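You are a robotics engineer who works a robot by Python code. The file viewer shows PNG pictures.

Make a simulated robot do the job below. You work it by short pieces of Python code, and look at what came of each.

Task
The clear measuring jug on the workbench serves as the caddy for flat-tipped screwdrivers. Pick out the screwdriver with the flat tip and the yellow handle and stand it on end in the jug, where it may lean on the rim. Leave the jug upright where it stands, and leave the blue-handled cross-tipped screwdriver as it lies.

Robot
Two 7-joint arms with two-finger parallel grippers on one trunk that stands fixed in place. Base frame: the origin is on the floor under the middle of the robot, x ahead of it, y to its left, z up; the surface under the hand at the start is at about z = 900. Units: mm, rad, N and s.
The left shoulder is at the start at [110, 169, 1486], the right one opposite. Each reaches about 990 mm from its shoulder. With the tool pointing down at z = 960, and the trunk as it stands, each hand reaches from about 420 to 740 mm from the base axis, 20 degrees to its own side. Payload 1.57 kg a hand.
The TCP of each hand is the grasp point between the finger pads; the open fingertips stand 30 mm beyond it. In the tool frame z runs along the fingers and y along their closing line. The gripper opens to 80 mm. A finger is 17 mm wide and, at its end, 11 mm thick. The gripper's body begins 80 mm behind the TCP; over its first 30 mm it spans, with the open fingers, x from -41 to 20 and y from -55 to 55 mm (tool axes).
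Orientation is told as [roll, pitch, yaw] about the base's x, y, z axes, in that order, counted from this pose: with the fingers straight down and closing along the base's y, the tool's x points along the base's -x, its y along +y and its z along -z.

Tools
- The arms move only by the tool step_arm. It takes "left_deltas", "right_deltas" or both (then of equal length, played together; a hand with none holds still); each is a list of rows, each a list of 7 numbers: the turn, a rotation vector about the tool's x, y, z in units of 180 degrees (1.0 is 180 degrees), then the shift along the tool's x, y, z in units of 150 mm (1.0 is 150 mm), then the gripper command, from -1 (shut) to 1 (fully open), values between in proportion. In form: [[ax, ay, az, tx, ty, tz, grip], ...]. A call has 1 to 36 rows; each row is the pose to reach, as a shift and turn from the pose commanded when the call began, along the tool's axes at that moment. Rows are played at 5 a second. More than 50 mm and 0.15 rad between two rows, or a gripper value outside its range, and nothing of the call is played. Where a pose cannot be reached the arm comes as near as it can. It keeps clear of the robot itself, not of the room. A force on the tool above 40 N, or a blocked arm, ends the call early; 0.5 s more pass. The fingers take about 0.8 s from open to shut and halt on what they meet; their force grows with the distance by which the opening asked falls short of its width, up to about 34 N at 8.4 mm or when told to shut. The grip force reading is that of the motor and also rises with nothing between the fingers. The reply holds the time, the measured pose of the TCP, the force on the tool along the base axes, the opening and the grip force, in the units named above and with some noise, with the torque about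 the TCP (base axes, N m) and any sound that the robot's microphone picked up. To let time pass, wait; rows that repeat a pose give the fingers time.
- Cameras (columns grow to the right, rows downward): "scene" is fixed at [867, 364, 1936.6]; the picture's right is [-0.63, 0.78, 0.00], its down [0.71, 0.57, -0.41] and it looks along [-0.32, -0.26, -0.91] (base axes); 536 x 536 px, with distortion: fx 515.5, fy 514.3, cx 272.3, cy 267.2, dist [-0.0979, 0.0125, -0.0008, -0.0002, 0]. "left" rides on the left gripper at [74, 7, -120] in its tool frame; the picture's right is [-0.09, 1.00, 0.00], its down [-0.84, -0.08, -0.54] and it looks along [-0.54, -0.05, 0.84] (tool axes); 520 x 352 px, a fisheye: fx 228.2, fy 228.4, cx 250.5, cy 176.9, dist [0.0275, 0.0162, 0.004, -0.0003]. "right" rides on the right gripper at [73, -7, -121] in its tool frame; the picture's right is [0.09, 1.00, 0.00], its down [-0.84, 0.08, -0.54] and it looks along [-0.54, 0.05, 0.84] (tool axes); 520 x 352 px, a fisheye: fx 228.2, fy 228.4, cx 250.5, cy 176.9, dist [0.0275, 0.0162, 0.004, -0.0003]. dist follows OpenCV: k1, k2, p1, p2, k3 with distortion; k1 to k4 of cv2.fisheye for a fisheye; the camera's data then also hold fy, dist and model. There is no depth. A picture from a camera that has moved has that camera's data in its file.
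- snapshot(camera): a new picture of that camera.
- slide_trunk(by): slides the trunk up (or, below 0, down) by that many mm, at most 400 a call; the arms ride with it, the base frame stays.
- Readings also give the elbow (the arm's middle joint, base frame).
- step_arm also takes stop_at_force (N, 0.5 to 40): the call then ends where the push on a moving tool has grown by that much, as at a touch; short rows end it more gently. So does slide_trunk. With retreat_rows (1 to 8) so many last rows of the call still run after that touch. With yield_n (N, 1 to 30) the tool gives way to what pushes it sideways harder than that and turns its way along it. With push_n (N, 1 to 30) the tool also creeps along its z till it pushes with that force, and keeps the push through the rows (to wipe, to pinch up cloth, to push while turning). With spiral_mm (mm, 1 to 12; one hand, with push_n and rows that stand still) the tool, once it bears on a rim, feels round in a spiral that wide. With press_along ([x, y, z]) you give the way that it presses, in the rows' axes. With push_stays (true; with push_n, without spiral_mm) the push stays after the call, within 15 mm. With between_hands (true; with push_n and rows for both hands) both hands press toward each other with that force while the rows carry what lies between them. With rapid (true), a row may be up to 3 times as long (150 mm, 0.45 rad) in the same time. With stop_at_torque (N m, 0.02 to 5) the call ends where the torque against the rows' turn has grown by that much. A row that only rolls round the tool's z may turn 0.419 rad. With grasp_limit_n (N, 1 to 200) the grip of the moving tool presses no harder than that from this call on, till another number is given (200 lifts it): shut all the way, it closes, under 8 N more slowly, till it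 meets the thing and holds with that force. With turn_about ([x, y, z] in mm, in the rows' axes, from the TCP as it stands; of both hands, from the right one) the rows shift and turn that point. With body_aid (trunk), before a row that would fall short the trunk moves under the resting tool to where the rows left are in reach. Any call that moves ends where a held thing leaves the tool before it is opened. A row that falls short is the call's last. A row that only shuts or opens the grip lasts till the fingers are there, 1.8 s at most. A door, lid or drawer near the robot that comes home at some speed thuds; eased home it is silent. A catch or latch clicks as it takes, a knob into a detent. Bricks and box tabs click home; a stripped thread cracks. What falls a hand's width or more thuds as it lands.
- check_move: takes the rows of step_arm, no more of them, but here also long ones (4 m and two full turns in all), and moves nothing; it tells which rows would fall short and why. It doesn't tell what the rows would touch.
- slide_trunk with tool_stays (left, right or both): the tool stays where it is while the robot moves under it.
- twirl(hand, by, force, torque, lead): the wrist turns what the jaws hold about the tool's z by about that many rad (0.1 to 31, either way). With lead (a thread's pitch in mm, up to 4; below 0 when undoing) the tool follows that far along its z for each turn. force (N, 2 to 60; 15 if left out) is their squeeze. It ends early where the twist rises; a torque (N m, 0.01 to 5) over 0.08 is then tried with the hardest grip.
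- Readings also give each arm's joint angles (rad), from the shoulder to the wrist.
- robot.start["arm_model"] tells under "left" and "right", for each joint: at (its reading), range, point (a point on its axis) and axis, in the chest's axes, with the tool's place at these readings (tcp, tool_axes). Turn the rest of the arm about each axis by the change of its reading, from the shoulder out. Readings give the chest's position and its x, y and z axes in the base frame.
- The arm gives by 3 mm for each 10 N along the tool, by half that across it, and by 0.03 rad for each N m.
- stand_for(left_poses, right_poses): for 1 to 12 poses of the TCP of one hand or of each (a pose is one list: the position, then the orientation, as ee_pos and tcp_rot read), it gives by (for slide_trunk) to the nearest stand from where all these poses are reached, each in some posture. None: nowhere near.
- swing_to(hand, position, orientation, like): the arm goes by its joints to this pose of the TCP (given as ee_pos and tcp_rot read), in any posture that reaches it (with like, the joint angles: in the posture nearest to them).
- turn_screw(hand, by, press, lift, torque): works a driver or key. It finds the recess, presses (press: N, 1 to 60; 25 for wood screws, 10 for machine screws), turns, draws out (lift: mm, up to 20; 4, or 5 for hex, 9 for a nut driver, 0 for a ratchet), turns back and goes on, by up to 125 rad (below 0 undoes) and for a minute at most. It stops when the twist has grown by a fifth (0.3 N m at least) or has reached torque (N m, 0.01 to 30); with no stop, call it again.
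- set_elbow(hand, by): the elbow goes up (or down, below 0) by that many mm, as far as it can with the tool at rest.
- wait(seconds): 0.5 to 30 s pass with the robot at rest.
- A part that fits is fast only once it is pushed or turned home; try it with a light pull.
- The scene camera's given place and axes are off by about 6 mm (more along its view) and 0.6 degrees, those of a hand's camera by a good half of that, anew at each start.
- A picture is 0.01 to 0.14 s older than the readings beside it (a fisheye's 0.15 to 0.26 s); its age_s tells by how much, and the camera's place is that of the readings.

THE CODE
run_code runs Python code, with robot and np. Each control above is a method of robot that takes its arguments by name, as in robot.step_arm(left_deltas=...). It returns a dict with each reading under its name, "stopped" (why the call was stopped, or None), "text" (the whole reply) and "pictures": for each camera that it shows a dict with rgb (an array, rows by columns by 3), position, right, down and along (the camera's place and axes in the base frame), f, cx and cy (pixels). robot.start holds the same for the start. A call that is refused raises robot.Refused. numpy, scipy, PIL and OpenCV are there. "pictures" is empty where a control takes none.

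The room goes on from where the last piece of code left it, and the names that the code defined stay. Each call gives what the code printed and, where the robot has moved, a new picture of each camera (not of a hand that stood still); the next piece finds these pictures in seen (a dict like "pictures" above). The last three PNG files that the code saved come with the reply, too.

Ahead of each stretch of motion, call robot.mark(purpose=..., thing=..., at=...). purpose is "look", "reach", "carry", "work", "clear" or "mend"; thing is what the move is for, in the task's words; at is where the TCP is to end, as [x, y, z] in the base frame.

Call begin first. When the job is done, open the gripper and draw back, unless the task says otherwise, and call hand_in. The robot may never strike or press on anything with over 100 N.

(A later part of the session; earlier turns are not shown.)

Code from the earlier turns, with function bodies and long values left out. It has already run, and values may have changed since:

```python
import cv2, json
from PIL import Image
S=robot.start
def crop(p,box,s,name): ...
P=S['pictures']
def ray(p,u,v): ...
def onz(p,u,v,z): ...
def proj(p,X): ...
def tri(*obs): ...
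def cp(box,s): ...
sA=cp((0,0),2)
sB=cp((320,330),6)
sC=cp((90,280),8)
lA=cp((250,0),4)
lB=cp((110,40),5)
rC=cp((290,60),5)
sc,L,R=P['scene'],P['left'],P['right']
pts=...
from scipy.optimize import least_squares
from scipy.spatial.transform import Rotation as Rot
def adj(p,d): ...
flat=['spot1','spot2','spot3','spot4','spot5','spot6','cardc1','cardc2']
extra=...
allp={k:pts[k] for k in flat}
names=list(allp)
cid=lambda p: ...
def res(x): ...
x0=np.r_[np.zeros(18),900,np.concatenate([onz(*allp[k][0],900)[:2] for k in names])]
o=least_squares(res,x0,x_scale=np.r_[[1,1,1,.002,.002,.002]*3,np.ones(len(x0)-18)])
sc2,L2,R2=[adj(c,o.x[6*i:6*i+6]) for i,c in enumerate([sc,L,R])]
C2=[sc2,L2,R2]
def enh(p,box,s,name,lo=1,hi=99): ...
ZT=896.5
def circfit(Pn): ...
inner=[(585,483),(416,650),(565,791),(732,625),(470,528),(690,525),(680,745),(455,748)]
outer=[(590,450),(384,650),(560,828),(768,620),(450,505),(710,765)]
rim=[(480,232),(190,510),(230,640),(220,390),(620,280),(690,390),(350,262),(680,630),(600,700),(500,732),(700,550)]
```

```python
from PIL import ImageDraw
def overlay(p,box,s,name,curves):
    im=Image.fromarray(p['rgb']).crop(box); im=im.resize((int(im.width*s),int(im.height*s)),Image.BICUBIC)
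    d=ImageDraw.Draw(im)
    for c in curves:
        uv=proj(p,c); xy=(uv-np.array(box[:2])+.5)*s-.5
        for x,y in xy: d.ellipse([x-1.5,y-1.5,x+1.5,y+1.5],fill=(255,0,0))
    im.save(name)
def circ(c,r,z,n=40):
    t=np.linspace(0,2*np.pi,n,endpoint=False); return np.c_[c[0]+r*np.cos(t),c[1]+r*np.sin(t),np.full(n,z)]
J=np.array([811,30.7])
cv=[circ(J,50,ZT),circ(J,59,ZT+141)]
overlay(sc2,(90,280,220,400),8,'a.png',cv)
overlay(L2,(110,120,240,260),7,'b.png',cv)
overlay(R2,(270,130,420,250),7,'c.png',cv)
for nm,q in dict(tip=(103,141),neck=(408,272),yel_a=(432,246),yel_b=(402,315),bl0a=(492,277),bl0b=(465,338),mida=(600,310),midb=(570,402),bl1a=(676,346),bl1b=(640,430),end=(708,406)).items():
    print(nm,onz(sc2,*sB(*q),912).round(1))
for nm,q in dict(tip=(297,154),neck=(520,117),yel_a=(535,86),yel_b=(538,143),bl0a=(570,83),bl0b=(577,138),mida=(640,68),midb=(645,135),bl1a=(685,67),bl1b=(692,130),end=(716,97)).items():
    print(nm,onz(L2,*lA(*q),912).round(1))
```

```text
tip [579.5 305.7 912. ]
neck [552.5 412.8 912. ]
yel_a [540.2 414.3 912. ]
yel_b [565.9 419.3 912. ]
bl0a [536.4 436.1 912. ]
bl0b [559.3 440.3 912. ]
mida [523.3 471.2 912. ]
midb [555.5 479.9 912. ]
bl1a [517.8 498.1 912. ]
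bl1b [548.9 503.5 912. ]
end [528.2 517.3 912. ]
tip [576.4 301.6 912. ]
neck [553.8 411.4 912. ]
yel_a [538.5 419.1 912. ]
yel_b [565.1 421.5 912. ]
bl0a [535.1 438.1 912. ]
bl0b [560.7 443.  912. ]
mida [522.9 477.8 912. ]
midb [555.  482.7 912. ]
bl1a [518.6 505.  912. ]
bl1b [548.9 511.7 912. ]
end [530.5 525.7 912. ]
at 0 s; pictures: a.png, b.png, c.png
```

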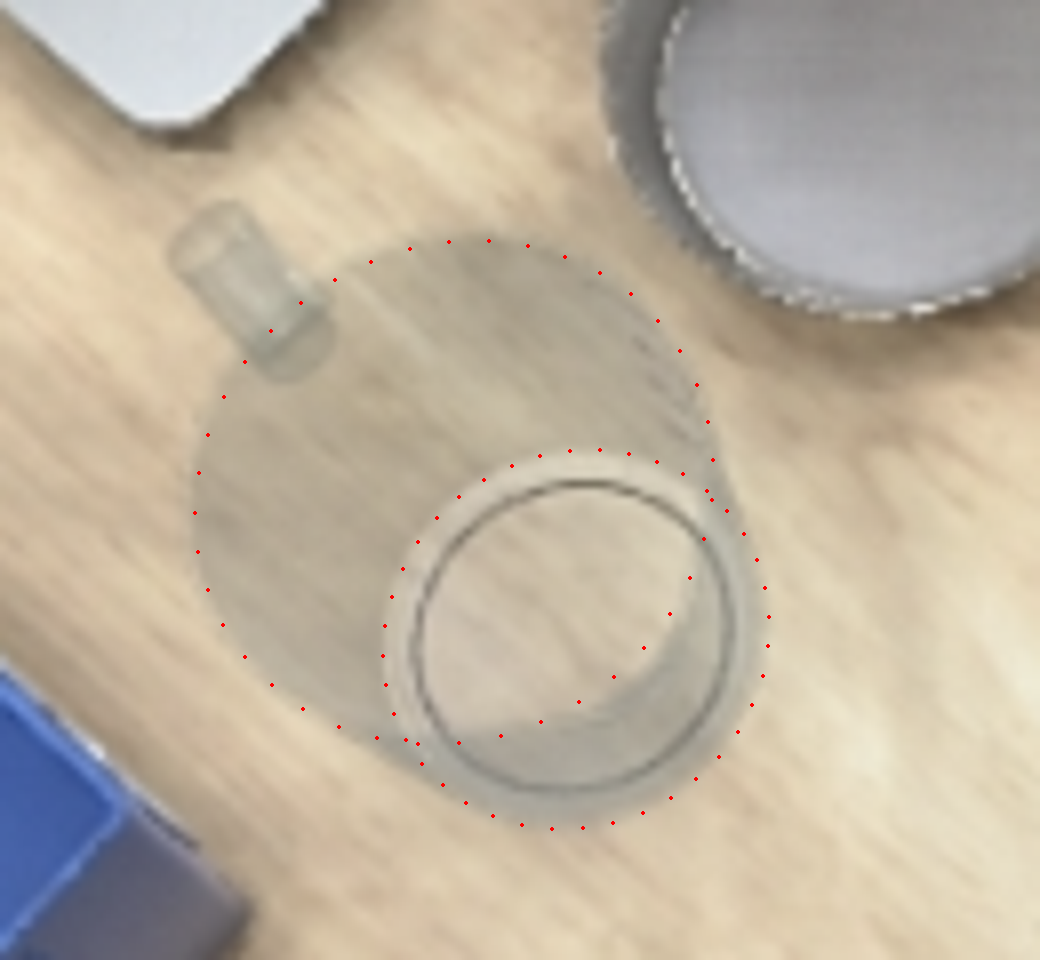

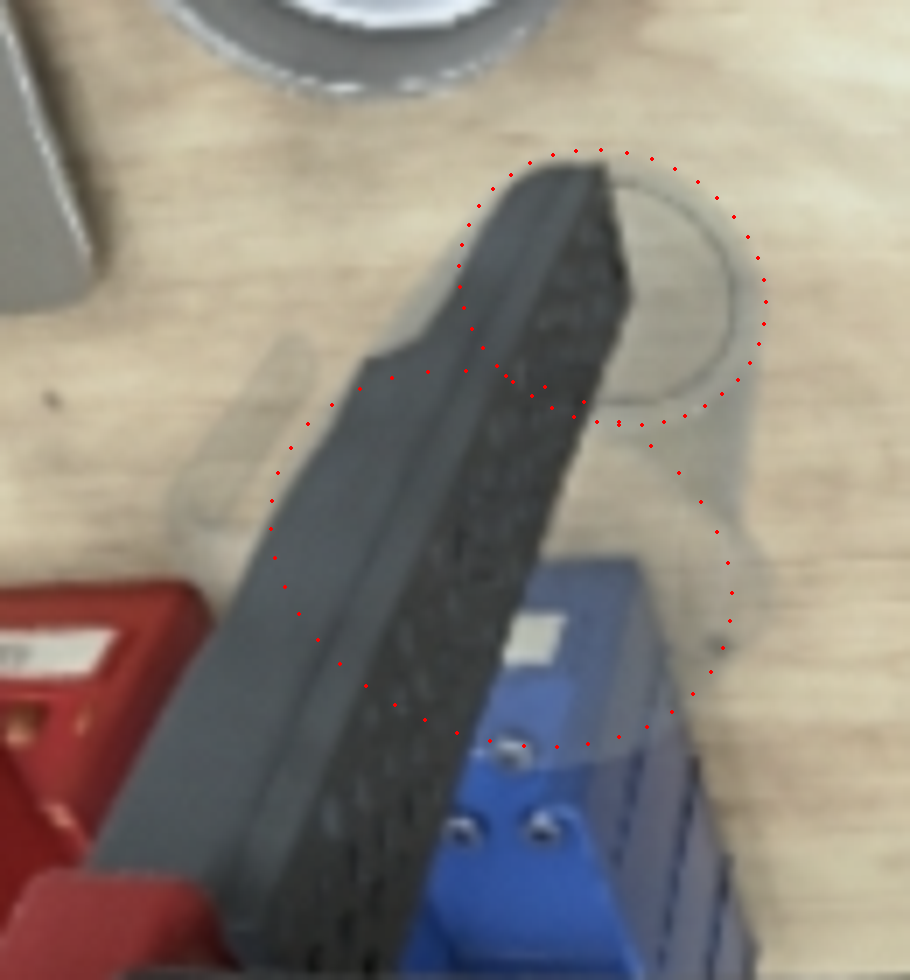

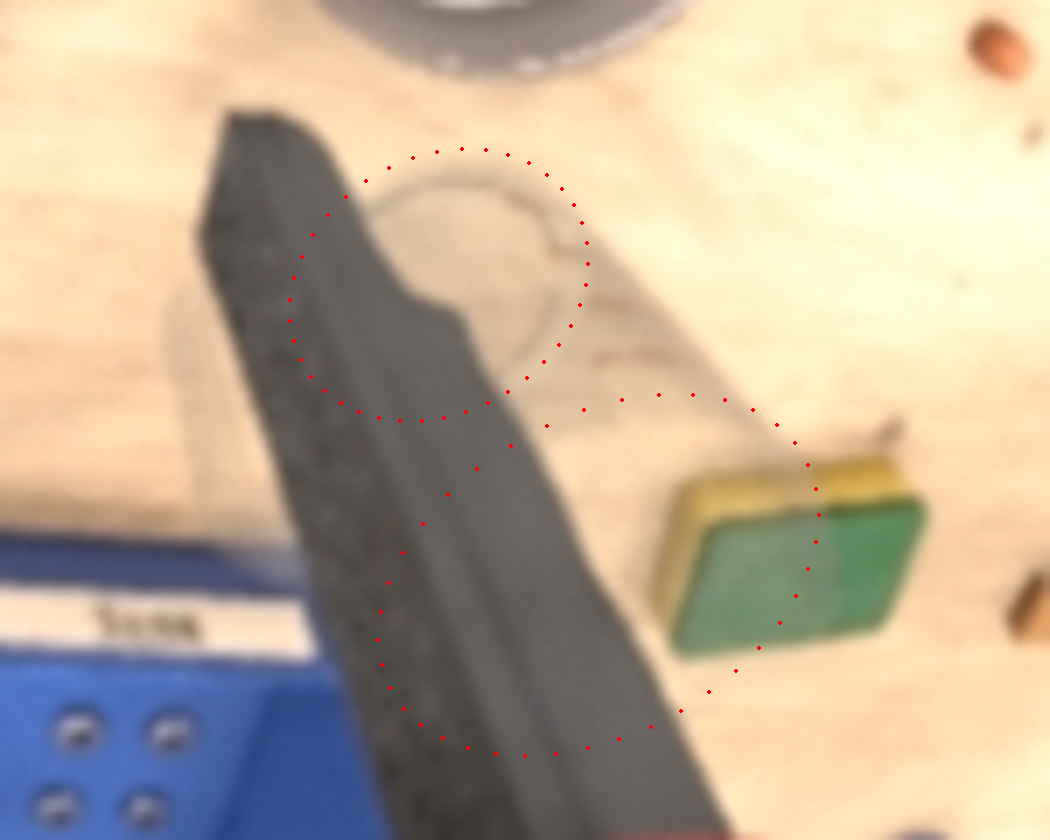

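```python
from scipy.spatial.transform import Slerp
R0=np.diag([-1.,1,-1])
def Rof(rpy): return Rot.from_euler('xyz',rpy).as_matrix()@R0
def rpyof(M): return Rot.from_matrix(M@R0.T).as_euler('xyz')
def toolR(hdeg,tilt):
    # fingers lean by tilt (deg) from straight down toward heading hdeg; camera on the trailing side
    return Rot.from_euler('z',hdeg,degrees=True).as_matrix()@Rot.from_euler('y',-tilt,degrees=True).as_matrix()@R0
def rows_from(p0,M0,poses):
    out=[]
    for p,M,g in poses:
        out.append(list(Rot.from_matrix(M0.T@M).as_rotvec()/np.pi)+list(M0.T@(np.array(p)-p0)/150)+[float(g)])
    return [[float(a) for a in r] for r in out]
cur_p=np.array(S['left_ee_pos'],float); cur_M=Rof(S['left_tcp_rot'])
hd=np.degrees(np.arctan2(305-503,576.6-533.5)); print(hd)
G=np.array([537.3,487,913.])
for a in (20,30,35):
    Mg=toolR(hd,a); zg=Mg[:,2]
    pg=G-zg*(17.5/np.cos(np.radians(a)))
    print(a,Mg.round(2).tolist(),pg.round(1))
    for h in (-20,-40,-60):
        hv=np.array([np.cos(np.radians(h)),np.sin(np.radians(h)),0])
        M1=toolR(h,90-a-4); M2=toolR(h,90-a-4+22)
        p1=np.r_[J,1260]-M1[:,2]*20; p2=np.r_[J,1073]-hv*48-M2[:,2]*20
        poses=[(pg-zg*90,Mg,1),(pg,Mg,1),(pg+[0,0,100],Mg,1),(p1,M1,1),(p2,M2,1),(p2-M2[:,2]*80+[0,0,40],M2,1)]
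        r=robot.check_move(left_deltas=rows_from(cur_p,cur_M,poses))
        print('   ',h,r['text'])
```

```text
-77.71960943354539
20 [[-0.2, 0.98, 0.07], [0.92, 0.21, -0.33], [-0.34, 0.0, -0.94]] [535.9 493.2 930.5]
    -20 left hand would fall short: row 1, 2, 3, 4, 5, 6 (row 1: joint 3, 6 at its end (1 is at the shoulder); short by 366.0 mm and 1.222 rad; another posture of the arm reaches the last pose; with body_aid the robot looks for a place from which the rows are in reach)
    -40 left hand would fall short: row 1, 2, 3, 4, 5, 6 (row 1: joint 3, 6 at its end (1 is at the shoulder); short by 366.0 mm and 1.222 rad; another posture of the arm reaches the last pose; with body_aid the robot looks for a place from which the rows are in reach)
    -60 left hand would fall short: row 1, 2, 3, 4, 5 (row 1: joint 3, 6 at its end (1 is at the shoulder); short by 366.0 mm and 1.222 rad; another posture of the arm reaches the last pose; with body_aid the robot looks for a place from which the rows are in reach)
30 [[-0.18, 0.98, 0.11], [0.85, 0.21, -0.49], [-0.5, 0.0, -0.87]] [535.2 496.9 930.5]
    -20 left hand would fall short: row 1, 2, 3, 4, 5, 6 (row 1: joint 3, 6 at its end (1 is at the shoulder); short by 391.0 mm and 1.274 rad; another posture of the arm reaches the last pose; with body_aid the robot looks for a place from which the rows are in reach)
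    -40 left hand would fall short: row 1, 2, 3, 4 (row 1: joint 3, 6 at its end (1 is at the shoulder); short by 391.0 mm and 1.274 rad; another posture of the arm reaches the last pose; with body_aid the robot looks for a place from which the rows are in reach)
    -60 left hand would fall short: row 1, 2, 3, 4 (row 1: joint 3, 6 at its end (1 is at the shoulder); short by 391.0 mm and 1.274 rad; another posture of the arm reaches the last pose; with body_aid the robot looks for a place from which the rows are in reach)
35 [[-0.17, 0.98, 0.12], [0.8, 0.21, -0.56], [-0.57, 0.0, -0.82]] [534.7 499.  930.5]
    -20 left hand would fall short: row 1, 2, 3, 4, 5, 6 (row 1: joint 3, 6 at its end (1 is at the shoulder); short by 404.0 mm and 1.309 rad; another posture of the arm reaches the last pose; with body_aid the robot looks for a place from which the rows are in reach)
    -40 left hand would fall short: row 1, 2, 3, 4 (row 1: joint 3, 6 at its end (1 is at the shoulder); short by 404.0 mm and 1.309 rad; another posture of the arm reaches the last pose; with body_aid the robot looks for a place from which the rows are in reach)
    -60 left hand would fall short: row 1, 2, 3, 4 (row 1: joint 3, 6 at its end (1 is at the shoulder); short by 404.0 mm and 1.309 rad; another posture of the arm reaches the last pose; with body_aid the robot looks for a place from which the rows are in reach)
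at 0 s; pictures: scene
```

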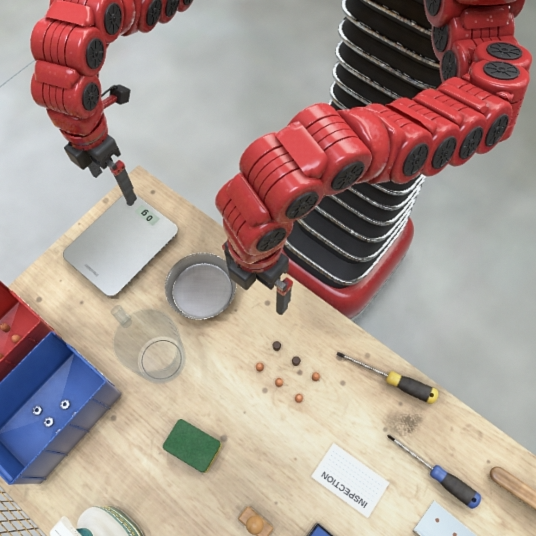

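```python
AM=S['arm_model']['left']
q0=np.array(AM['at']); rng=np.array(AM['range']); PT=np.array(AM['point']); AX=np.array(AM['axis'])
chp=np.array(S['chest position']); chR=np.array(S['chest axes']).T
print(chR, np.linalg.norm(AX,axis=1))
T0=np.array(AM['tcp']); TM=np.array(AM['tool_axes']).T
def fk(q,dz=0,full=False):
    Rm=np.eye(3); t=np.zeros(3); js=[]
    for i in range(7):
        js.append(chp+[0,0,dz]+chR@(Rm@PT[i]+t))
        Ri=Rot.from_rotvec(AX[i]*(q[i]-q0[i])).as_matrix()
        t=t+Rm@(PT[i]-Ri@PT[i]); Rm=Rm@Ri
    p=chp+[0,0,dz]+chR@(Rm@T0+t); M=chR@Rm@TM
    return (p,M,np.array(js)) if full else (p,M)
print(fk(q0))
def ik(p,M,qi,dz=0,w=0.5):
    def f(q):
        a,B=fk(q,dz); return np.r_[a-p,300*Rot.from_matrix(M.T@B).as_rotvec(),w*(q-qi)*np.linalg.norm(AX,axis=1)]
    o=least_squares(f,np.clip(qi,rng[:,0]+1e-4,rng[:,1]-1e-4),bounds=(rng[:,0],rng[:,1]))
    return o.x,np.linalg.norm(o.fun[:6])
rs=np.random.RandomState(0)
def sols(p,M,n=14,dz=0):
    out=[]
    for i in range(n):
        q,e=ik(p,M,q0 if i==0 else rs.uniform(rng[:,0],rng[:,1]),dz,0.2)
        if e<2 or i==0: out.append((q.round(2),round(e,1),fk(q,dz,True)[2][3].round(0)))
    return out
for a in (0,15,30):
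    Mg=toolR(hd,a); pg=G-Mg[:,2]*(17.5/np.cos(np.radians(a)))
    print('a',a, robot.stand_for(left_poses=[list(pg)+list(rpyof(Mg))]))
    for s in sols(pg,Mg): print('  ',*s)
```

```text
[[ 1.      0.      0.0034]
 [ 0.      1.      0.    ]
 [-0.0034  0.      1.    ]] [1.00000578 3.00000093 2.00001044 4.0000401  1.00003017 3.00002418
 1.00001626]
(array([ 651.07066,  169.     , 1213.80156]), array([[-1.00001938e+00, -1.00680000e-04,  2.30000000e-03],
       [-1.00000000e-04,  1.00000000e+00, -2.00000000e-04],
       [-2.30000000e-03, -1.99660000e-04, -1.00001938e+00]]))
a 0 {'stopped': None, 'text': 'by: -100.0', 'by': -100.0, 'pictures': {}}
   [ 1.27  0.39 -0.43  0.02 -0.29 -0.46 -1.75] 0.0 [ 402.  431. 1269.]
   [ 0.24  0.3   0.27 -0.03 -2.73  0.3   0.85] 0.0 [ 426.  334. 1175.]
   [ 0.4   0.27  0.18  0.06 -2.86  0.37  0.98] 0.0 [ 404.  350. 1139.]
   [ 0.97  0.24 -0.18  0.11  2.86  0.4   1.16] 0.0 [ 383.  376. 1119.]
   [ 1.08  0.43 -0.22 -0.28  2.67  0.08  1.59] 0.0 [ 408.  461. 1284.]
   [ 1.08  0.24 -0.37  0.31 -0.6  -0.68 -2.19] 0.0 [ 409.  345. 1153.]
   [ 0.4   0.27  0.27  0.3   0.41 -0.68 -1.97] 0.0 [ 381.  377. 1153.]
   [ 1.08  0.24 -0.37  0.31 -0.6  -0.68 -2.19] 0.0 [ 409.  345. 1153.]
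   [ 1.08  0.24 -0.37  0.31 -0.6  -0.68 -2.19] 0.0 [ 409.  345. 1153.]
   [ 1.37  0.33 -0.5   0.08 -0.48 -0.52 -1.8 ] 0.0 [ 387.  416. 1240.]
   [ 0.4   0.27  0.27  0.3   0.41 -0.68 -1.97] 0.0 [ 381.  377. 1153.]
   [ 0.21  0.32  0.28 -0.07 -2.71  0.27  0.79] 0.0 [ 437.  331. 1195.]
a 15 {'stopped': None, 'text': 'by: -100.0', 'by': -100.0, 'pictures': {}}
   [ 1.23  0.37 -0.3   0.1  -0.02 -0.56 -2.02] 0.0 [ 382.  459. 1232.]
   [ 0.56  0.36  0.11 -0.11 -2.7   0.28  0.7 ] 0.0 [ 434.  395. 1214.]
   [ 0.92  0.42 -0.07  0.02  0.18 -0.49 -2.17] 0.0 [ 410.  461. 1266.]
   [ 0.67  0.31  0.13  0.24  0.41 -0.68 -2.09] 0.0 [ 382.  422. 1170.]
   [ 0.56  0.34  0.11 -0.07 -2.72  0.32  0.75] 0.0 [ 426.  392. 1194.]
   [ 0.59  0.33  0.19  0.2   0.43 -0.65 -2.14] 0.0 [ 388.  420. 1187.]
   [ 0.67  0.31  0.14  0.24  0.41 -0.68 -2.09] 0.0 [ 382.  422. 1170.]
   [ 0.97  0.42 -0.16 -0.22 -2.85  0.17  0.86] 0.0 [ 421.  446. 1265.]
a 30 {'stopped': None, 'text': 'by: -200.0', 'by': -200.0, 'pictures': {}}
   [ 1.    0.35 -0.05  0.14  0.37 -0.64 -2.18] 17.3 [ 365.  473. 1200.]
at 0 s; pictures: scene
```

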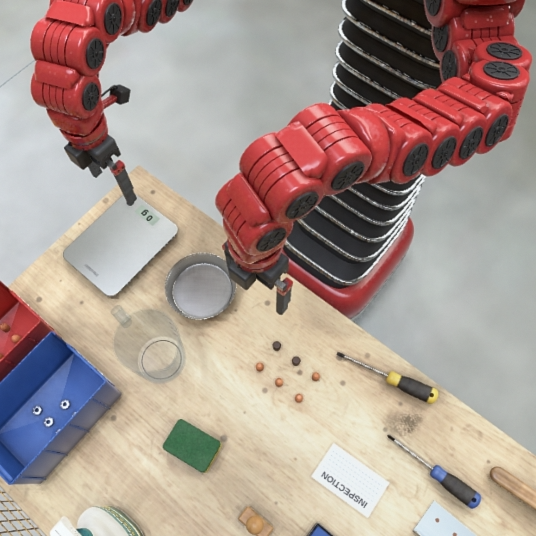

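```python
def P6(p,M): return [float(x) for x in list(p)+list(rpyof(M))]
def hvec(h): return np.array([np.cos(np.radians(h)),np.sin(np.radians(h)),0])
for a in (0,10,15,20,25):
    Mg=toolR(hd,a); zg=Mg[:,2]; pg=G-zg*(17.5/np.cos(np.radians(a)))
    print('a',a,'grasp',robot.stand_for(left_poses=[P6(pg,Mg)])['by'],'pre',robot.stand_for(left_poses=[P6(pg-zg*80,Mg)])['by'],'lift',robot.stand_for(left_poses=[P6(pg+[0,0,100],Mg)])['by'])
    for h in (0,-20,-40,-60):
        hv=hvec(h)
        M1=toolR(h,90-a-4); M2=toolR(h,90-a-4+22)
        p1=np.r_[J,1260]-M1[:,2]*20; p2=np.r_[J,1073]-hv*48-M2[:,2]*20; p3=p2-M2[:,2]*60+[0,0,30]
        print('    h',h,[robot.stand_for(left_poses=[P6(*x)])['by'] for x in [(p1,M1),(p2,M2),(p3,M2)]], 'all',robot.stand_for(left_poses=[P6(*x) for x in [(pg,Mg),(pg-zg*80,Mg),(p1,M1),(p2,M2),(p3,M2)]])['by'])
```

```text
a 0 grasp -100.0 pre 0.0 lift 0.0
    h 0 [0.0, -100.0, 0.0] all -200.0
    h -20 [0.0, -100.0, 0.0] all -200.0
    h -40 [0.0, -200.0, -100.0] all -200.0
    h -60 [-100.0, -300.0, -200.0] all -200.0
a 10 grasp -100.0 pre 0.0 lift 0.0
    h 0 [0.0, -100.0, 0.0] all -100.0
    h -20 [0.0, -100.0, 0.0] all -100.0
    h -40 [0.0, -100.0, 0.0] all -100.0
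    h -60 [0.0, -200.0, -200.0] all -200.0
a 15 grasp -100.0 pre -100.0 lift 0.0
    h 0 [0.0, 0.0, 0.0] all -100.0
    h -20 [0.0, 0.0, 0.0] all -100.0
    h -40 [0.0, -100.0, 0.0] all -100.0
    h -60 [0.0, -200.0, -200.0] all -200.0
a 20 grasp -200.0 pre -100.0 lift -100.0
    h 0 [0.0, 0.0, 0.0] all -100.0
    h -20 [0.0, 0.0, 0.0] all -100.0
    h -40 [0.0, -100.0, 0.0] all -100.0
    h -60 [0.0, -200.0, -100.0] all -100.0
a 25 grasp -200.0 pre -200.0 lift -100.0
    h 0 [0.0, 0.0, 0.0] all -200.0
    h -20 [0.0, 0.0, 0.0] all -200.0
    h -40 [0.0, 0.0, 0.0] all -200.0
    h -60 [0.0, -200.0, -100.0] all -100.0
at 0 s; pictures: scene
```

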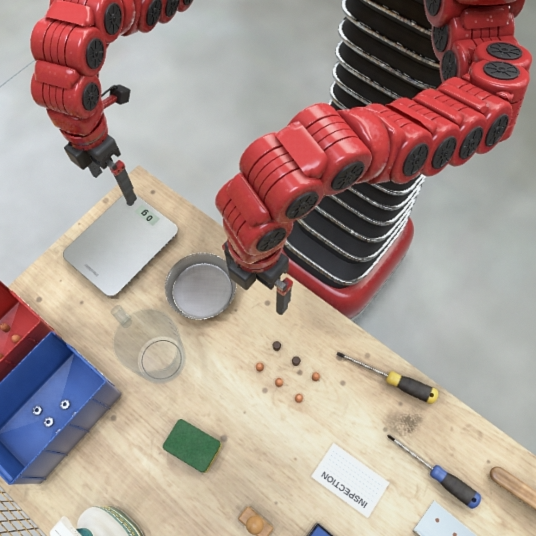

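```python
def ease(t): return t*t*(3-2*t)
def seg(p0,M0,p1,M1,n,g0=1,g1=1,e=ease):
    sl=Slerp([0,1],Rot.from_matrix([M0,M1])); out=[]
    for i in range(1,n+1):
        s=e(i/n); out.append((np.array(p0)*(1-s)+np.array(p1)*s,sl(s).as_matrix(),g0+(g1-g0)*s))
    return out
def up(poses,D): return [(p+[0,0,D],M,g) for p,M,g in poses]
lin=lambda t:t
for a in (10,15,20):
  for D in (60,100,130,160):
    Mg=toolR(hd,a); zg=Mg[:,2]; pg=G-zg*(17.5/np.cos(np.radians(a)))
    pre=pg-zg*75
    h=-25; hv=hvec(h)
    M1=toolR(h,90-a-4); M2=toolR(h,90-a-4+22)
    p1=np.r_[J,1260]-M1[:,2]*20; p2=np.r_[J,1073]-hv*48-M2[:,2]*20; p3=p2-M2[:,2]*60+[0,0,30]
    poses=seg(cur_p-[0,0,D],cur_M,pre,Mg,12,e=lin)+seg(pre,Mg,pg,Mg,2,e=lin)+seg(pg,Mg,pg+[0,0,80],Mg,2,e=lin)+seg(pg+[0,0,80],Mg,p1,M1,12,e=lin)+seg(p1,M1,p2,M2,5,e=lin)+seg(p2,M2,p3,M2,2,e=lin)
    r=robot.check_move(left_deltas=rows_from(cur_p,cur_M,up(poses,D)))
    print(a,D,r['text'])
```

```text
10 60 left hand would fall short: row 3, 4, 5, 6, 7, 8, 9, 10, 11, 12, 13, 14, 15, 16, 17, 18, 19, 20, 21, 22, 23, 24, 25, 26, 27, 28, 29, 30, 31, 32, 33, 34, 35 (row 3: joint 3, 6 at its end (1 is at the shoulder); short by 28.0 mm and 0.105 rad; another posture of the arm reaches the last pose; with body_aid the robot looks for a place from which the rows are in reach)
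10 100 left hand would fall short: row 3, 4, 5, 6, 7, 8, 9, 10, 11, 12, 13, 14, 15, 16, 17, 18, 19, 20, 21, 22, 23, 24, 25, 26, 27, 28, 29, 30, 31, 32, 33, 34, 35 (row 3: joint 3, 6 at its end (1 is at the shoulder); short by 22.0 mm and 0.087 rad; another posture of the arm reaches the last pose; with body_aid the robot looks for a place from which the rows are in reach)
10 130 left hand would fall short: row 3, 4, 5, 6, 7, 8, 9, 10, 11, 12, 13, 14, 15, 16, 17, 18, 19, 20, 21, 22, 23, 24, 25, 26, 27, 28, 29, 30, 31, 32, 33, 34, 35 (row 3: joint 3, 6 at its end (1 is at the shoulder); short by 17.0 mm and 0.07 rad; another posture of the arm reaches the last pose; with body_aid the robot looks for a place from which the rows are in reach)
10 160 left hand would fall short: row 3, 4, 5, 6, 7, 8, 9, 10, 11, 12, 13, 14, 15 (row 3: joint 3, 6 at its end (1 is at the shoulder); short by 9.0 mm and 0.052 rad; another posture of the arm reaches the last pose; with body_aid the robot looks for a place from which the rows are in reach)
15 60 left hand would fall short: row 2, 3, 4, 5, 6, 7, 8, 9, 10, 11, 12, 13, 14, 15, 16, 17, 18, 19, 20, 21, 22, 23, 24, 25, 26, 27, 28, 29, 30, 31, 32, 33, 34, 35 (row 2: joint 3, 6 at its end (1 is at the shoulder); short by 4.0 mm and 0.017 rad; another posture of the arm reaches the last pose; with body_aid the robot looks for a place from which the rows are in reach)
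15 100 left hand would fall short: row 3, 4, 5, 6, 7, 8, 9, 10, 11, 12, 13, 14, 15, 16, 17, 18, 19, 20, 21, 22, 23, 24, 25, 26, 27, 28, 29, 30, 31, 32, 33, 34, 35 (row 3: joint 3, 6 at its end (1 is at the shoulder); short by 29.0 mm and 0.122 rad; another posture of the arm reaches the last pose; with body_aid the robot looks for a place from which the rows are in reach)
15 130 left hand would fall short: row 3, 4, 5, 6, 7, 8, 9, 10, 11, 12, 13, 14, 15, 16, 17, 18, 19, 20, 21, 22, 23, 24, 25, 26, 27, 28, 29, 30, 31, 32, 33, 34, 35 (row 3: joint 3, 6 at its end (1 is at the shoulder); short by 24.0 mm and 0.105 rad; another posture of the arm reaches the last pose; with body_aid the robot looks for a place from which the rows are in reach)
15 160 left hand would fall short: row 3, 4, 5, 6, 7, 8, 9, 10, 11, 12, 13, 14, 15 (row 3: joint 3, 6 at its end (1 is at the shoulder); short by 17.0 mm and 0.087 rad; another posture of the arm reaches the last pose; with body_aid the robot looks for a place from which the rows are in reach)
20 60 left hand would fall short: row 2, 3, 4, 5, 6, 7, 8, 9, 10, 11, 12, 13, 14, 15, 16, 17, 18, 19, 20, 21, 22, 23, 24, 25, 26, 27, 28, 29, 30, 31, 32, 33, 34, 35 (row 2: joint 3, 6 at its end (1 is at the shoulder); short by 9.0 mm and 0.035 rad; another posture of the arm reaches the last pose; with body_aid the robot looks for a place from which the rows are in reach)
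20 100 left hand would fall short: row 2, 3, 4, 5, 6, 7, 8, 9, 10, 11, 12, 13, 14, 15, 16, 17, 18, 19, 20, 21, 22, 23, 24, 25, 26, 27, 28, 29, 30, 31, 32, 33, 34, 35 (row 2: joint 3, 6 at its end (1 is at the shoulder); short by 5.0 mm and 0.017 rad; another posture of the arm reaches the last pose; with body_aid the robot looks for a place from which the rows are in reach)
20 130 left hand would fall short: row 3, 4, 5, 6, 7, 8, 9, 10, 11, 12, 13, 14, 15, 16, 17, 18, 19, 20, 21, 22, 23, 24, 25, 26 (row 3: joint 3, 6 at its end (1 is at the shoulder); short by 26.0 mm and 0.122 rad; another posture of the arm reaches the last pose; with body_aid the robot looks for a place from which the rows are in reach)
20 160 left hand would fall short: row 3, 4, 5, 6, 7, 8, 9, 10, 11, 12, 13, 14, 15, 16 (row 3: joint 3, 6 at its end (1 is at the shoulder); short by 27.0 mm and 0.105 rad; another posture of the arm reaches the last pose; with body_aid the robot looks for a place from which the rows are in reach)
at 0 s; pictures: scene
```

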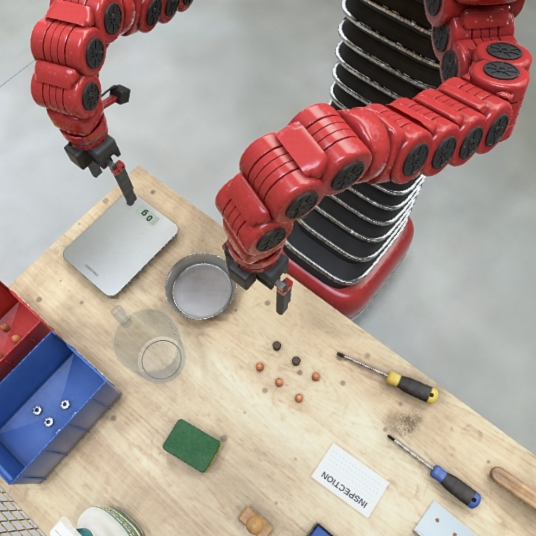

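```python
import re
def bez(ps,t):
    ps=[np.array(p,float) for p in ps]
    while len(ps)>1: ps=[ps[i]*(1-t)+ps[i+1]*t for i in range(len(ps)-1)]
    return ps[0]
def curve(ps,M0,M1,n,g0=1,g1=1,e=ease,re_=lambda s:s):
    sl=Slerp([0,1],Rot.from_matrix([M0,M1])); out=[]
    for i in range(1,n+1):
        s=e(i/n); out.append((bez(ps,s),sl(np.clip(re_(s),0,1)).as_matrix(),g0+(g1-g0)*s))
    return out
for a in (0,10,15,20):
  for D in (0,60,100,140):
    Mg=toolR(hd,a); zg=Mg[:,2]; pg=G-zg*(17.5/np.cos(np.radians(a)))
    pre=pg-zg*75
    h=-25; hv=hvec(h)
    M1=toolR(h,90-a-4); M2=toolR(h,90-a-4+22)
    p1=np.r_[J,1260]-M1[:,2]*20; p2=np.r_[J,1073]-hv*48-M2[:,2]*20; p3=p2-M2[:,2]*60+[0,0,30]
    st=cur_p-[0,0,D]
    poses=curve([st,[690,370,pre[2]+20],pre],cur_M,Mg,12,e=lin)+seg(pre,Mg,pg,Mg,2,e=lin)+seg(pg,Mg,pg+[0,0,80],Mg,2,e=lin)+curve([pg+[0,0,80],[700,400,1200],p1],Mg,M1,12,e=lin)+seg(p1,M1,p2,M2,5,e=lin)+seg(p2,M2,p3,M2,2,e=lin)
    r=robot.check_move(left_deltas=rows_from(cur_p,cur_M,up(poses,D)))
    print(a,D,r['text'][:260])
```

```text
0 0 every row is in reach
0 60 left hand would fall short: row 12, 16 (row 12: joint 2, 3 at its end (1 is at the shoulder); short by 11.0 mm and 0.035 rad; another posture of the arm reaches the last pose; with body_aid the robot looks for a place from which the rows are in reach)
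0 100 left hand would fall short: row 12, 16 (row 12: joint 3, 6 at its end (1 is at the shoulder); short by 5.0 mm and 0.017 rad; another posture of the arm reaches the last pose; with body_aid the robot looks for a place from which the rows are in reach)
0 140 left hand would fall short: row 13, 14, 15 (row 13: joint 3, 6 at its end (1 is at the shoulder); short by 22.0 mm and 0.0 rad; another posture of the arm reaches the last pose; with body_aid the robot looks for a place from which the rows are in reach)
10 0 every row is in reach
10 60 every row is in reach
10 100 every row is in reach
10 140 every row is in reach
15 0 every row is in reach
15 60 every row is in reach
15 100 every row is in reach
15 140 every row is in reach
20 0 every row is in reach
20 60 every row is in reach
20 100 every row is in reach
20 140 every row is in reach
at 0 s; pictures: scene
```

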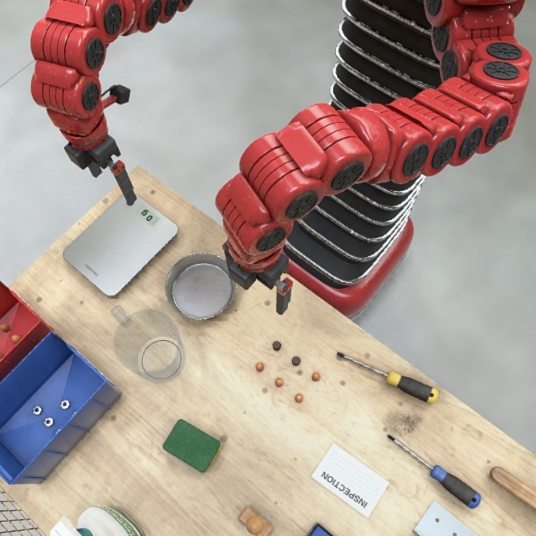

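```python
for a in (15,20,25,30):
  for D in (0,-15,-30):
    Mg=toolR(hd,a); zg=Mg[:,2]; pg=G-zg*(17.5/np.cos(np.radians(a)))
    pre=pg-zg*75
    h=-25; hv=hvec(h)
    M1=toolR(h,90-a-4); M2=toolR(h,90-a-4+25)
    p1=np.r_[J,1260]-M1[:,2]*20; p2=np.r_[J,1070]-hv*48-M2[:,2]*20; p3=p2-M2[:,2]*60+[0,0,30]
    st=cur_p
    poses=curve([st,[690,370,pre[2]+20-D],pre+[0,0,D]],cur_M,Mg,12,e=lin)+up(seg(pre,Mg,pg,Mg,2,e=lin)+seg(pg,Mg,pg+[0,0,80],Mg,2,e=lin)+curve([pg+[0,0,80],[700,400,1200],p1],Mg,M1,12,e=lin)+seg(p1,M1,p2,M2,5,e=lin)+seg(p2,M2,p3,M2,2,e=lin),D)
    r=robot.check_move(left_deltas=rows_from(cur_p,cur_M,poses))
    print(a,D,r['text'][:200])
```

```text
15 0 every row is in reach
15 -15 every row is in reach
15 -30 every row is in reach
20 0 every row is in reach
20 -15 every row is in reach
20 -30 every row is in reach
25 0 every row is in reach
25 -15 left hand would fall short: row 12, 13, 14 (row 12: the arm can't take that pose from this posture; short by 9.0 mm and 0.035 rad; another posture of the arm reaches the last pose; with body_aid the r
25 -30 left hand would fall short: row 12, 13, 14 (row 12: the arm can't take that pose from this posture; short by 19.0 mm and 0.052 rad; another posture of the arm reaches the last pose; with body_aid the 
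30 0 left hand would fall short: row 11, 12, 13, 14, 15 (row 11: the arm can't take that pose from this posture; short by 8.0 mm and 0.017 rad; another posture of the arm reaches the last pose; with body_a
30 -15 left hand would fall short: row 11, 12, 13, 14, 15 (row 11: the arm can't take that pose from this posture; short by 10.0 mm and 0.035 rad; another posture of the arm reaches the last pose; with body_
30 -30 left hand would fall short: row 11, 12, 13, 14, 15 (row 11: the arm can't take that pose from this posture; short by 17.0 mm and 0.052 rad; another posture of the arm reaches the last pose; with body_
at 0 s; pictures: scene
```

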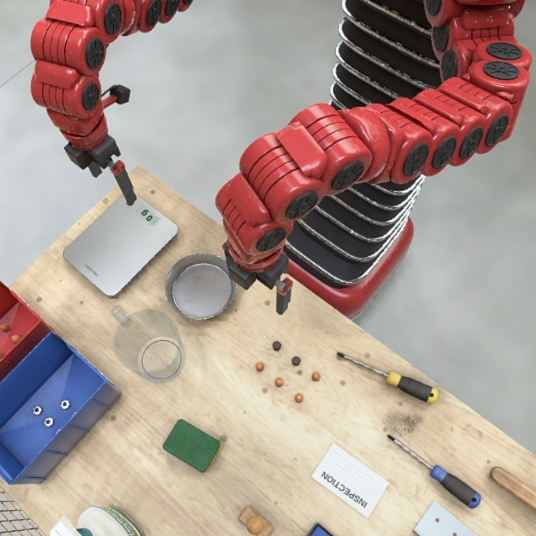

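```python
a=20
Mg=toolR(hd,a); zg=Mg[:,2]; pg=G-zg*(17.5/np.cos(np.radians(a))); pre=pg-zg*75
def go(poses,check=True,**kw):
    global cur_p,cur_M,last
    rows=rows_from(cur_p,cur_M,poses)
    if check:
        t=robot.check_move(left_deltas=rows)['text']
        if 'every row' not in t: print('NOT MOVED',t); return None
    r=robot.step_arm(left_deltas=rows,**kw); last=r
    if r['stopped']: cur_p=np.array(r['left_ee_pos'],float); cur_M=Rof(r['left_tcp_rot'])
    else: cur_p=np.array(poses[-1][0],float); cur_M=poses[-1][1]
    print(r['text'])
    print('aim',np.round(poses[-1][0],1),rpyof(poses[-1][1]).round(3))
    return r
poses=curve([cur_p,[690,370,pre[2]+60],pre],cur_M,Mg,17,g0=1,g1=0.6)
pp=np.array([cur_p]+[x[0] for x in poses]); print(np.linalg.norm(np.diff(pp,axis=0),axis=1).max())
robot.mark(purpose='reach',thing='flat-tipped screwdriver with the yellow handle',at=[float(x) for x in pg])
r=go(poses)
```

```text
37.61657810241875
time: 4.0
left_ee_pos: [531.2, 521.2, 998.9]
left_tcp_rot: [0.0, -0.348, -1.356]
left_contact_force: [0.4, -0.1, 0.4]
left_torque: [-0.01, 0.02, 0.01]
left_gripper_width: 63.7
left_finger_force: 0.1
left_joint angles: [1.257, 0.504, -0.274, -0.012, 0.279, -0.548, -2.066]
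left_elbow: [360.7, 493.2, 1300.1]
right_ee_pos: [655.6, -168.1, 1188.9]
right_tcp_rot: [-0.001, 0.001, 0.002]
right_contact_force: [0.3, -0.9, -0.2]
right_torque: [-0.01, -0.03, -0.03]
right_gripper_width: 80.2
right_finger_force: 0.1
right_joint angles: [0.862, 0.586, -0.555, 0.106, 0.195, -0.691, 0.335]
right_elbow: [471.9, -232.1, 1404.7]
left joints allow a turn about the tool's z of: [0.873, -5.236]
trunk travel left (down, up): [-800.0, 90.0]
chest position: [4.2, 0.8, 1400.9]
chest axes: [[1.0, 0.0, -0.0031], [0.0, 1.0, -0.0009], [0.0031, 0.0009, 1.0]]
aim [ 530.5  518.3 1001. ] [ 0.    -0.349 -1.356]
at 4 s; pictures: scene, left
```

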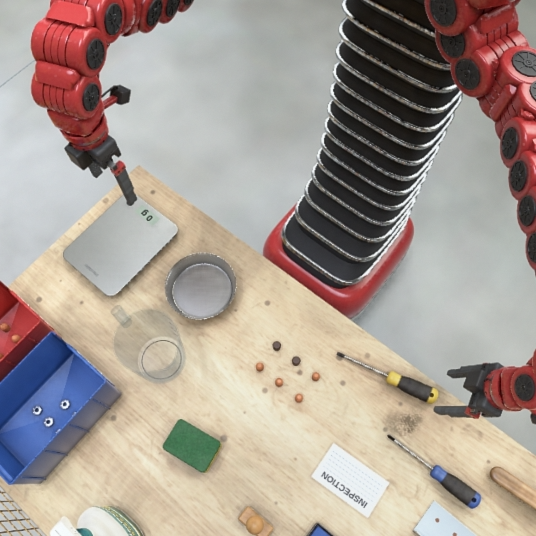

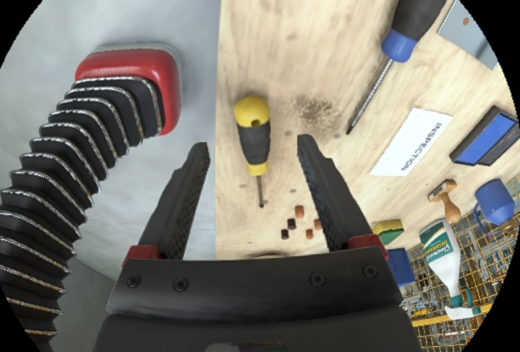

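```python
dL=o.x[6:12].copy(); dS=o.x[0:6].copy(); dR=o.x[12:18].copy()
La=robot.snapshot(camera='left'); print(La['text'])
La_=La['pictures']['left']; Sa_=robot.snapshot(camera='scene')['pictures']['scene']
La2=adj(La_,dL)
tip=np.array([576.6,305,901]); dax=(tip-G)/np.linalg.norm(tip-G)
axis=np.array([G+dax*s for s in np.arange(-35,190,10)])
spots=np.array([[o.x[19+2*j],o.x[20+2*j],o.x[18]] for j in range(len(names))])
overlay(La2,(200,70,380,250),6,'a.png',[axis,spots])
crop(La_,(200,70,380,250),6,'b.png')
pm=np.array(r['left_ee_pos']); Mm=Rof(r['left_tcp_rot'])
ft=[pm+Mm@[x,y,30] for x in(-8.5,0,8.5) for y in (-32,32)]
overlay(adj(Sa_,dS),(380,330,536,450),6,'c.png',[np.array(ft),axis])
```

```text
taken
at 4 s; pictures: a.png, b.png, c.png
```

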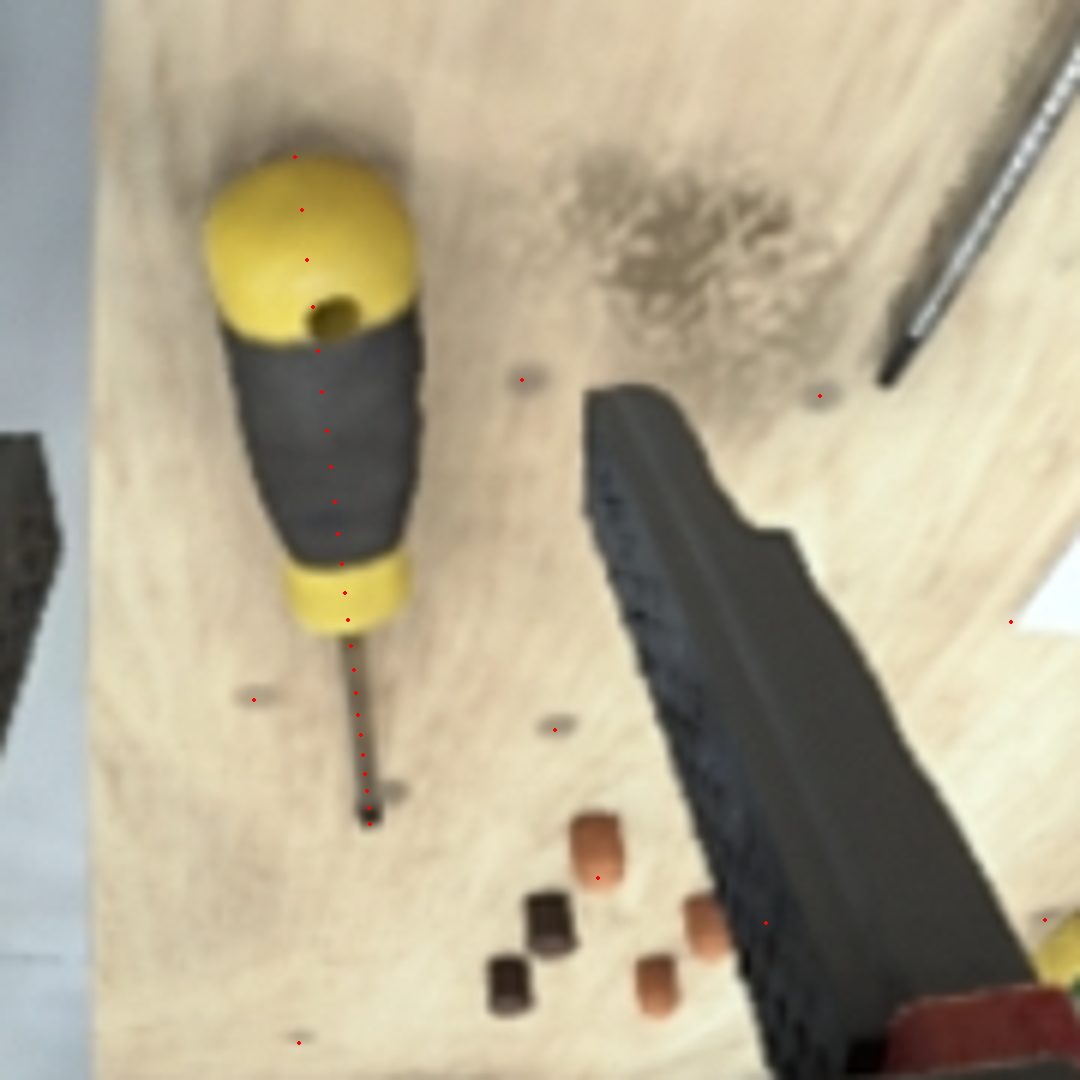

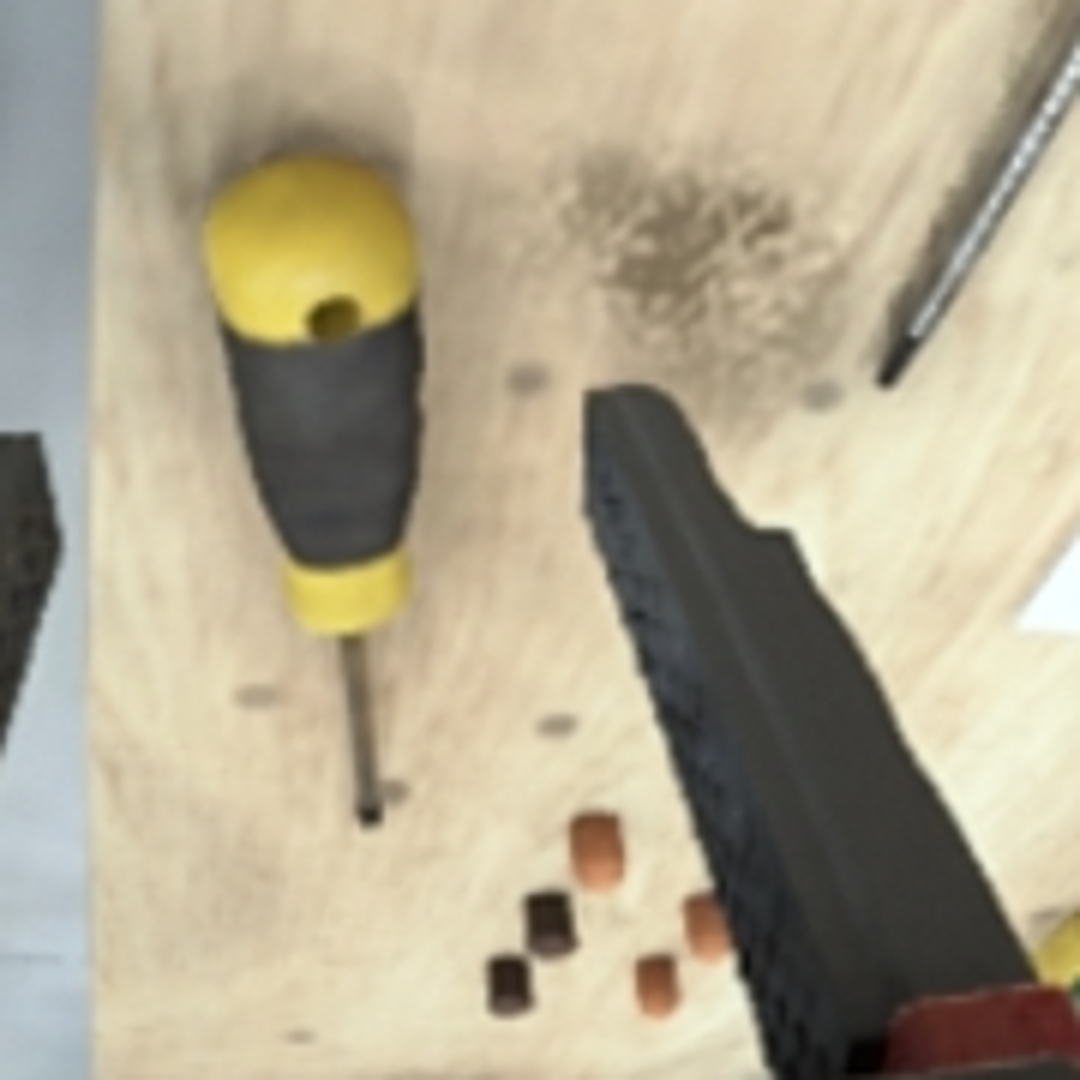

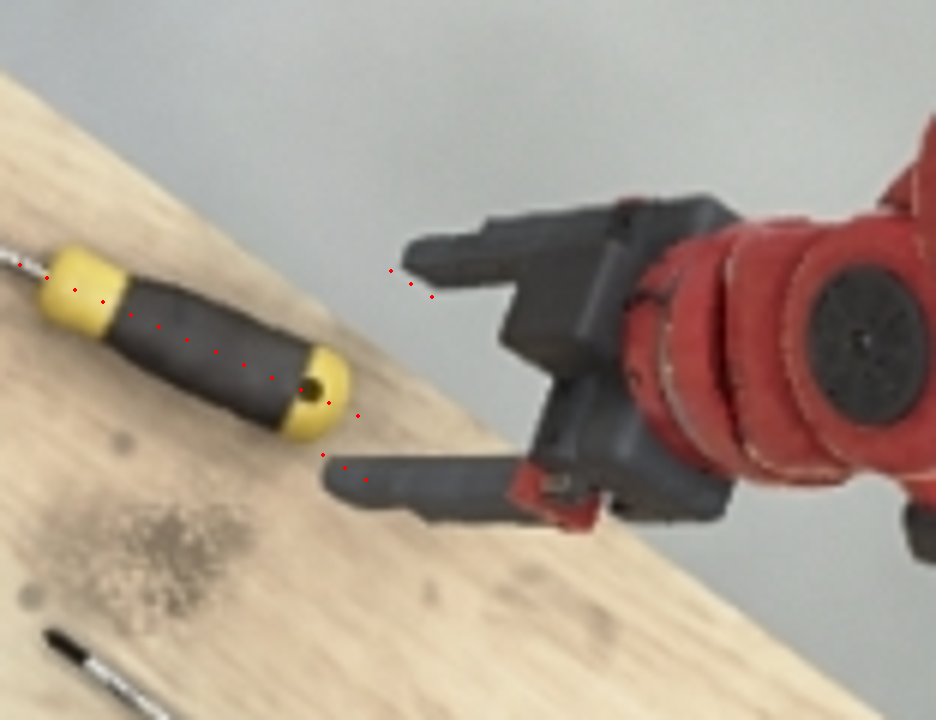

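```python
aA=cp((200,70),6)
newobs={'spot3':(527,379),'spotS':(823,395),'spot1':(257,695),'spot2':(558,724),'cardc1':(1012,628),'spot4':(300,1036),'spot6':(1045,916)}
def res2(x):
    r=list(res(x[:-6])); c=adj(La_,x[6:12]+x[-6:])
    for k,q in newobs.items():
        j=names.index(k); r+=list((proj(c,[x[19+2*j],x[20+2*j],x[18]])[0]-aA(*q))/0.4)
    r+=list(x[-6:-3]/0.5)+list(x[-3:]/0.002)
    return np.array(r)
o2=least_squares(res2,np.r_[o.x,np.zeros(6)],x_scale=np.r_[[1,1,1,.002,.002,.002]*3,np.ones(len(x0)-18),[1,1,1,.002,.002,.002]])
print(o2.x[:19].round(4),o2.cost, 'sd z',np.sqrt(np.linalg.inv(o2.jac.T@o2.jac)[18,18]))
dS,dL,dR=o2.x[0:6],o2.x[6:12],o2.x[12:18]
sc2,L2,R2=adj(sc,dS),adj(L,dL),adj(R,dR); C2=[sc2,L2,R2]; La2=adj(La_,dL+o2.x[-6:])
for k,q in dict(tip=(371,826),hole=(334,318)).items():
    print(k,tri(*([(C2[cid(p)],u,v) for p,u,v in pts[k]]+[(La2,*aA(*q))])))
for q in [(206,245),(417,250),(222,335),(424,350),(240,420),(422,440),(285,580),(411,570)]:
    print(q,onz(La2,*aA(*q),o2.x[18]+16).round(1))
print('inner',circfit([onz(sc2,*sC(*q),o2.x[18]+3) for q in inner]))
```

```text
[ 7.414000e-01  1.597000e+00 -2.008500e+00 -4.400000e-03  1.100000e-03
  5.000000e-04 -1.815100e+00 -5.593000e-01  2.768000e-01 -6.200000e-03
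 -7.100000e-03 -2.600000e-03  4.079000e-01  6.608000e-01 -5.979000e-01
  1.500000e-03  4.600000e-03 -2.400000e-03  8.963509e+02] 12.908091784375666 sd z 2.2087502478783803
tip (array([577.5, 304. , 901.5]), [0.4, 0.3, 0.8, 0.6])
hole (array([537.5, 501.3, 928.4]), [0.3, 0.4, 0.1])
(206, 245) [518.  500.9 912.4]
(417, 250) [550.9 503.5 912.4]
(222, 335) [522.  482.7 912.4]
(424, 350) [555.9 483.  912.4]
(240, 420) [526.8 463.5 912.4]
(422, 440) [559.5 461.9 912.4]
(285, 580) [539.6 420.3 912.4]
(411, 570) [564.2 425.9 912.4]
inner (array([812.6,  30.3]), np.float64(40.8), array([-0.2,  0.1, -0.3,  0.1,  0.1, -0.1,  0.2,  0.1]))
at 4 s; pictures: none, as the robot has not moved
```

```python
G=np.array([538.1,486,913.]); tip=np.array([577.5,304,901.3])
pg=G-zg*(19/np.cos(np.radians(a)))
cur_p=np.array(r['left_ee_pos'],float)
poses=seg(cur_p,cur_M,pg,Mg,6,0.6,0.45)
robot.mark(purpose='reach',thing='flat-tipped screwdriver with the yellow handle',at=[float(x) for x in pg])
r=go(poses)
if r and not r['stopped'] and np.linalg.norm(np.array(r['left_ee_pos'])-pg)<4 and np.linalg.norm(r['left_contact_force'])<4:
    r=go([(cur_p,cur_M,-1)],check=False)
```

```text
time: 7.1
left_ee_pos: [535.7, 491.1, 937.0]
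left_tcp_rot: [0.005, -0.35, -1.358]
left_contact_force: [0.3, -0.7, -0.2]
left_torque: [0.0, 0.01, 0.01]
left_gripper_width: 58.0
left_finger_force: 0.1
left_joint angles: [1.243, 0.469, -0.288, -0.028, 0.23, -0.492, -2.063]
left_elbow: [365.5, 475.0, 1256.0]
right_ee_pos: [655.5, -168.4, 1188.9]
right_tcp_rot: [-0.001, 0.001, 0.002]
right_contact_force: [-0.4, -0.5, 0.4]
right_torque: [-0.05, -0.02, 0.0]
right_gripper_width: 80.2
right_finger_force: 0.1
right_joint angles: [0.862, 0.586, -0.553, 0.106, 0.194, -0.691, 0.333]
right_elbow: [471.9, -232.1, 1404.7]
left joints allow a turn about the tool's z of: [0.873, -5.236]
trunk travel left (down, up): [-800.0, 90.0]
chest position: [3.9, 0.8, 1400.9]
chest axes: [[1.0, 0.0, -0.0029], [0.0, 1.0, -0.0008], [0.0029, 0.0008, 1.0]]
aim [536.6 492.8 932. ] [ 0.    -0.349 -1.356]
at 7 s; pictures: scene, left
```

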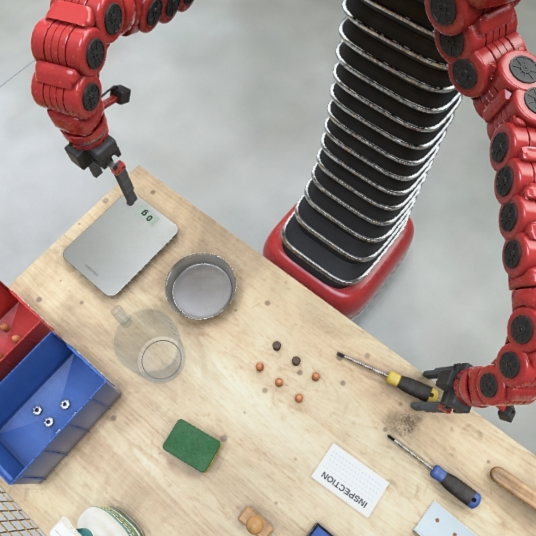

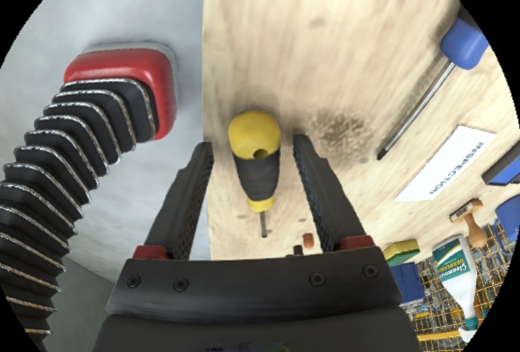

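```python
q=robot.snapshot(camera='left'); Lb=q['pictures']['left']; print({k:v for k,v in q.items() if k!='pictures'}); print(Lb['position'])
Lb2=adj(Lb,dL)
dax=(tip-G)/np.linalg.norm(tip-G)
axis=np.array([G+dax*s for s in np.arange(-30,190,10)])
spots=np.array([[o2.x[19+2*j],o2.x[20+2*j],o2.x[18]] for j in range(len(names))])
pm=np.array(r['left_ee_pos']); Mm=Rof(r['left_tcp_rot'])
ft=np.array([pm+Mm@[x,y,z] for x in(-8.5,8.5) for y in (-29,29) for z in (30,20,10,0)])
overlay(Lb2,(180,80,400,270),5,'a.png',[axis,spots,ft])
```

```text
{'stopped': None, 'text': 'taken', 'taken': ''}
[ 518.7  600.3 1023.4]
at 7 s; pictures: a.png
```

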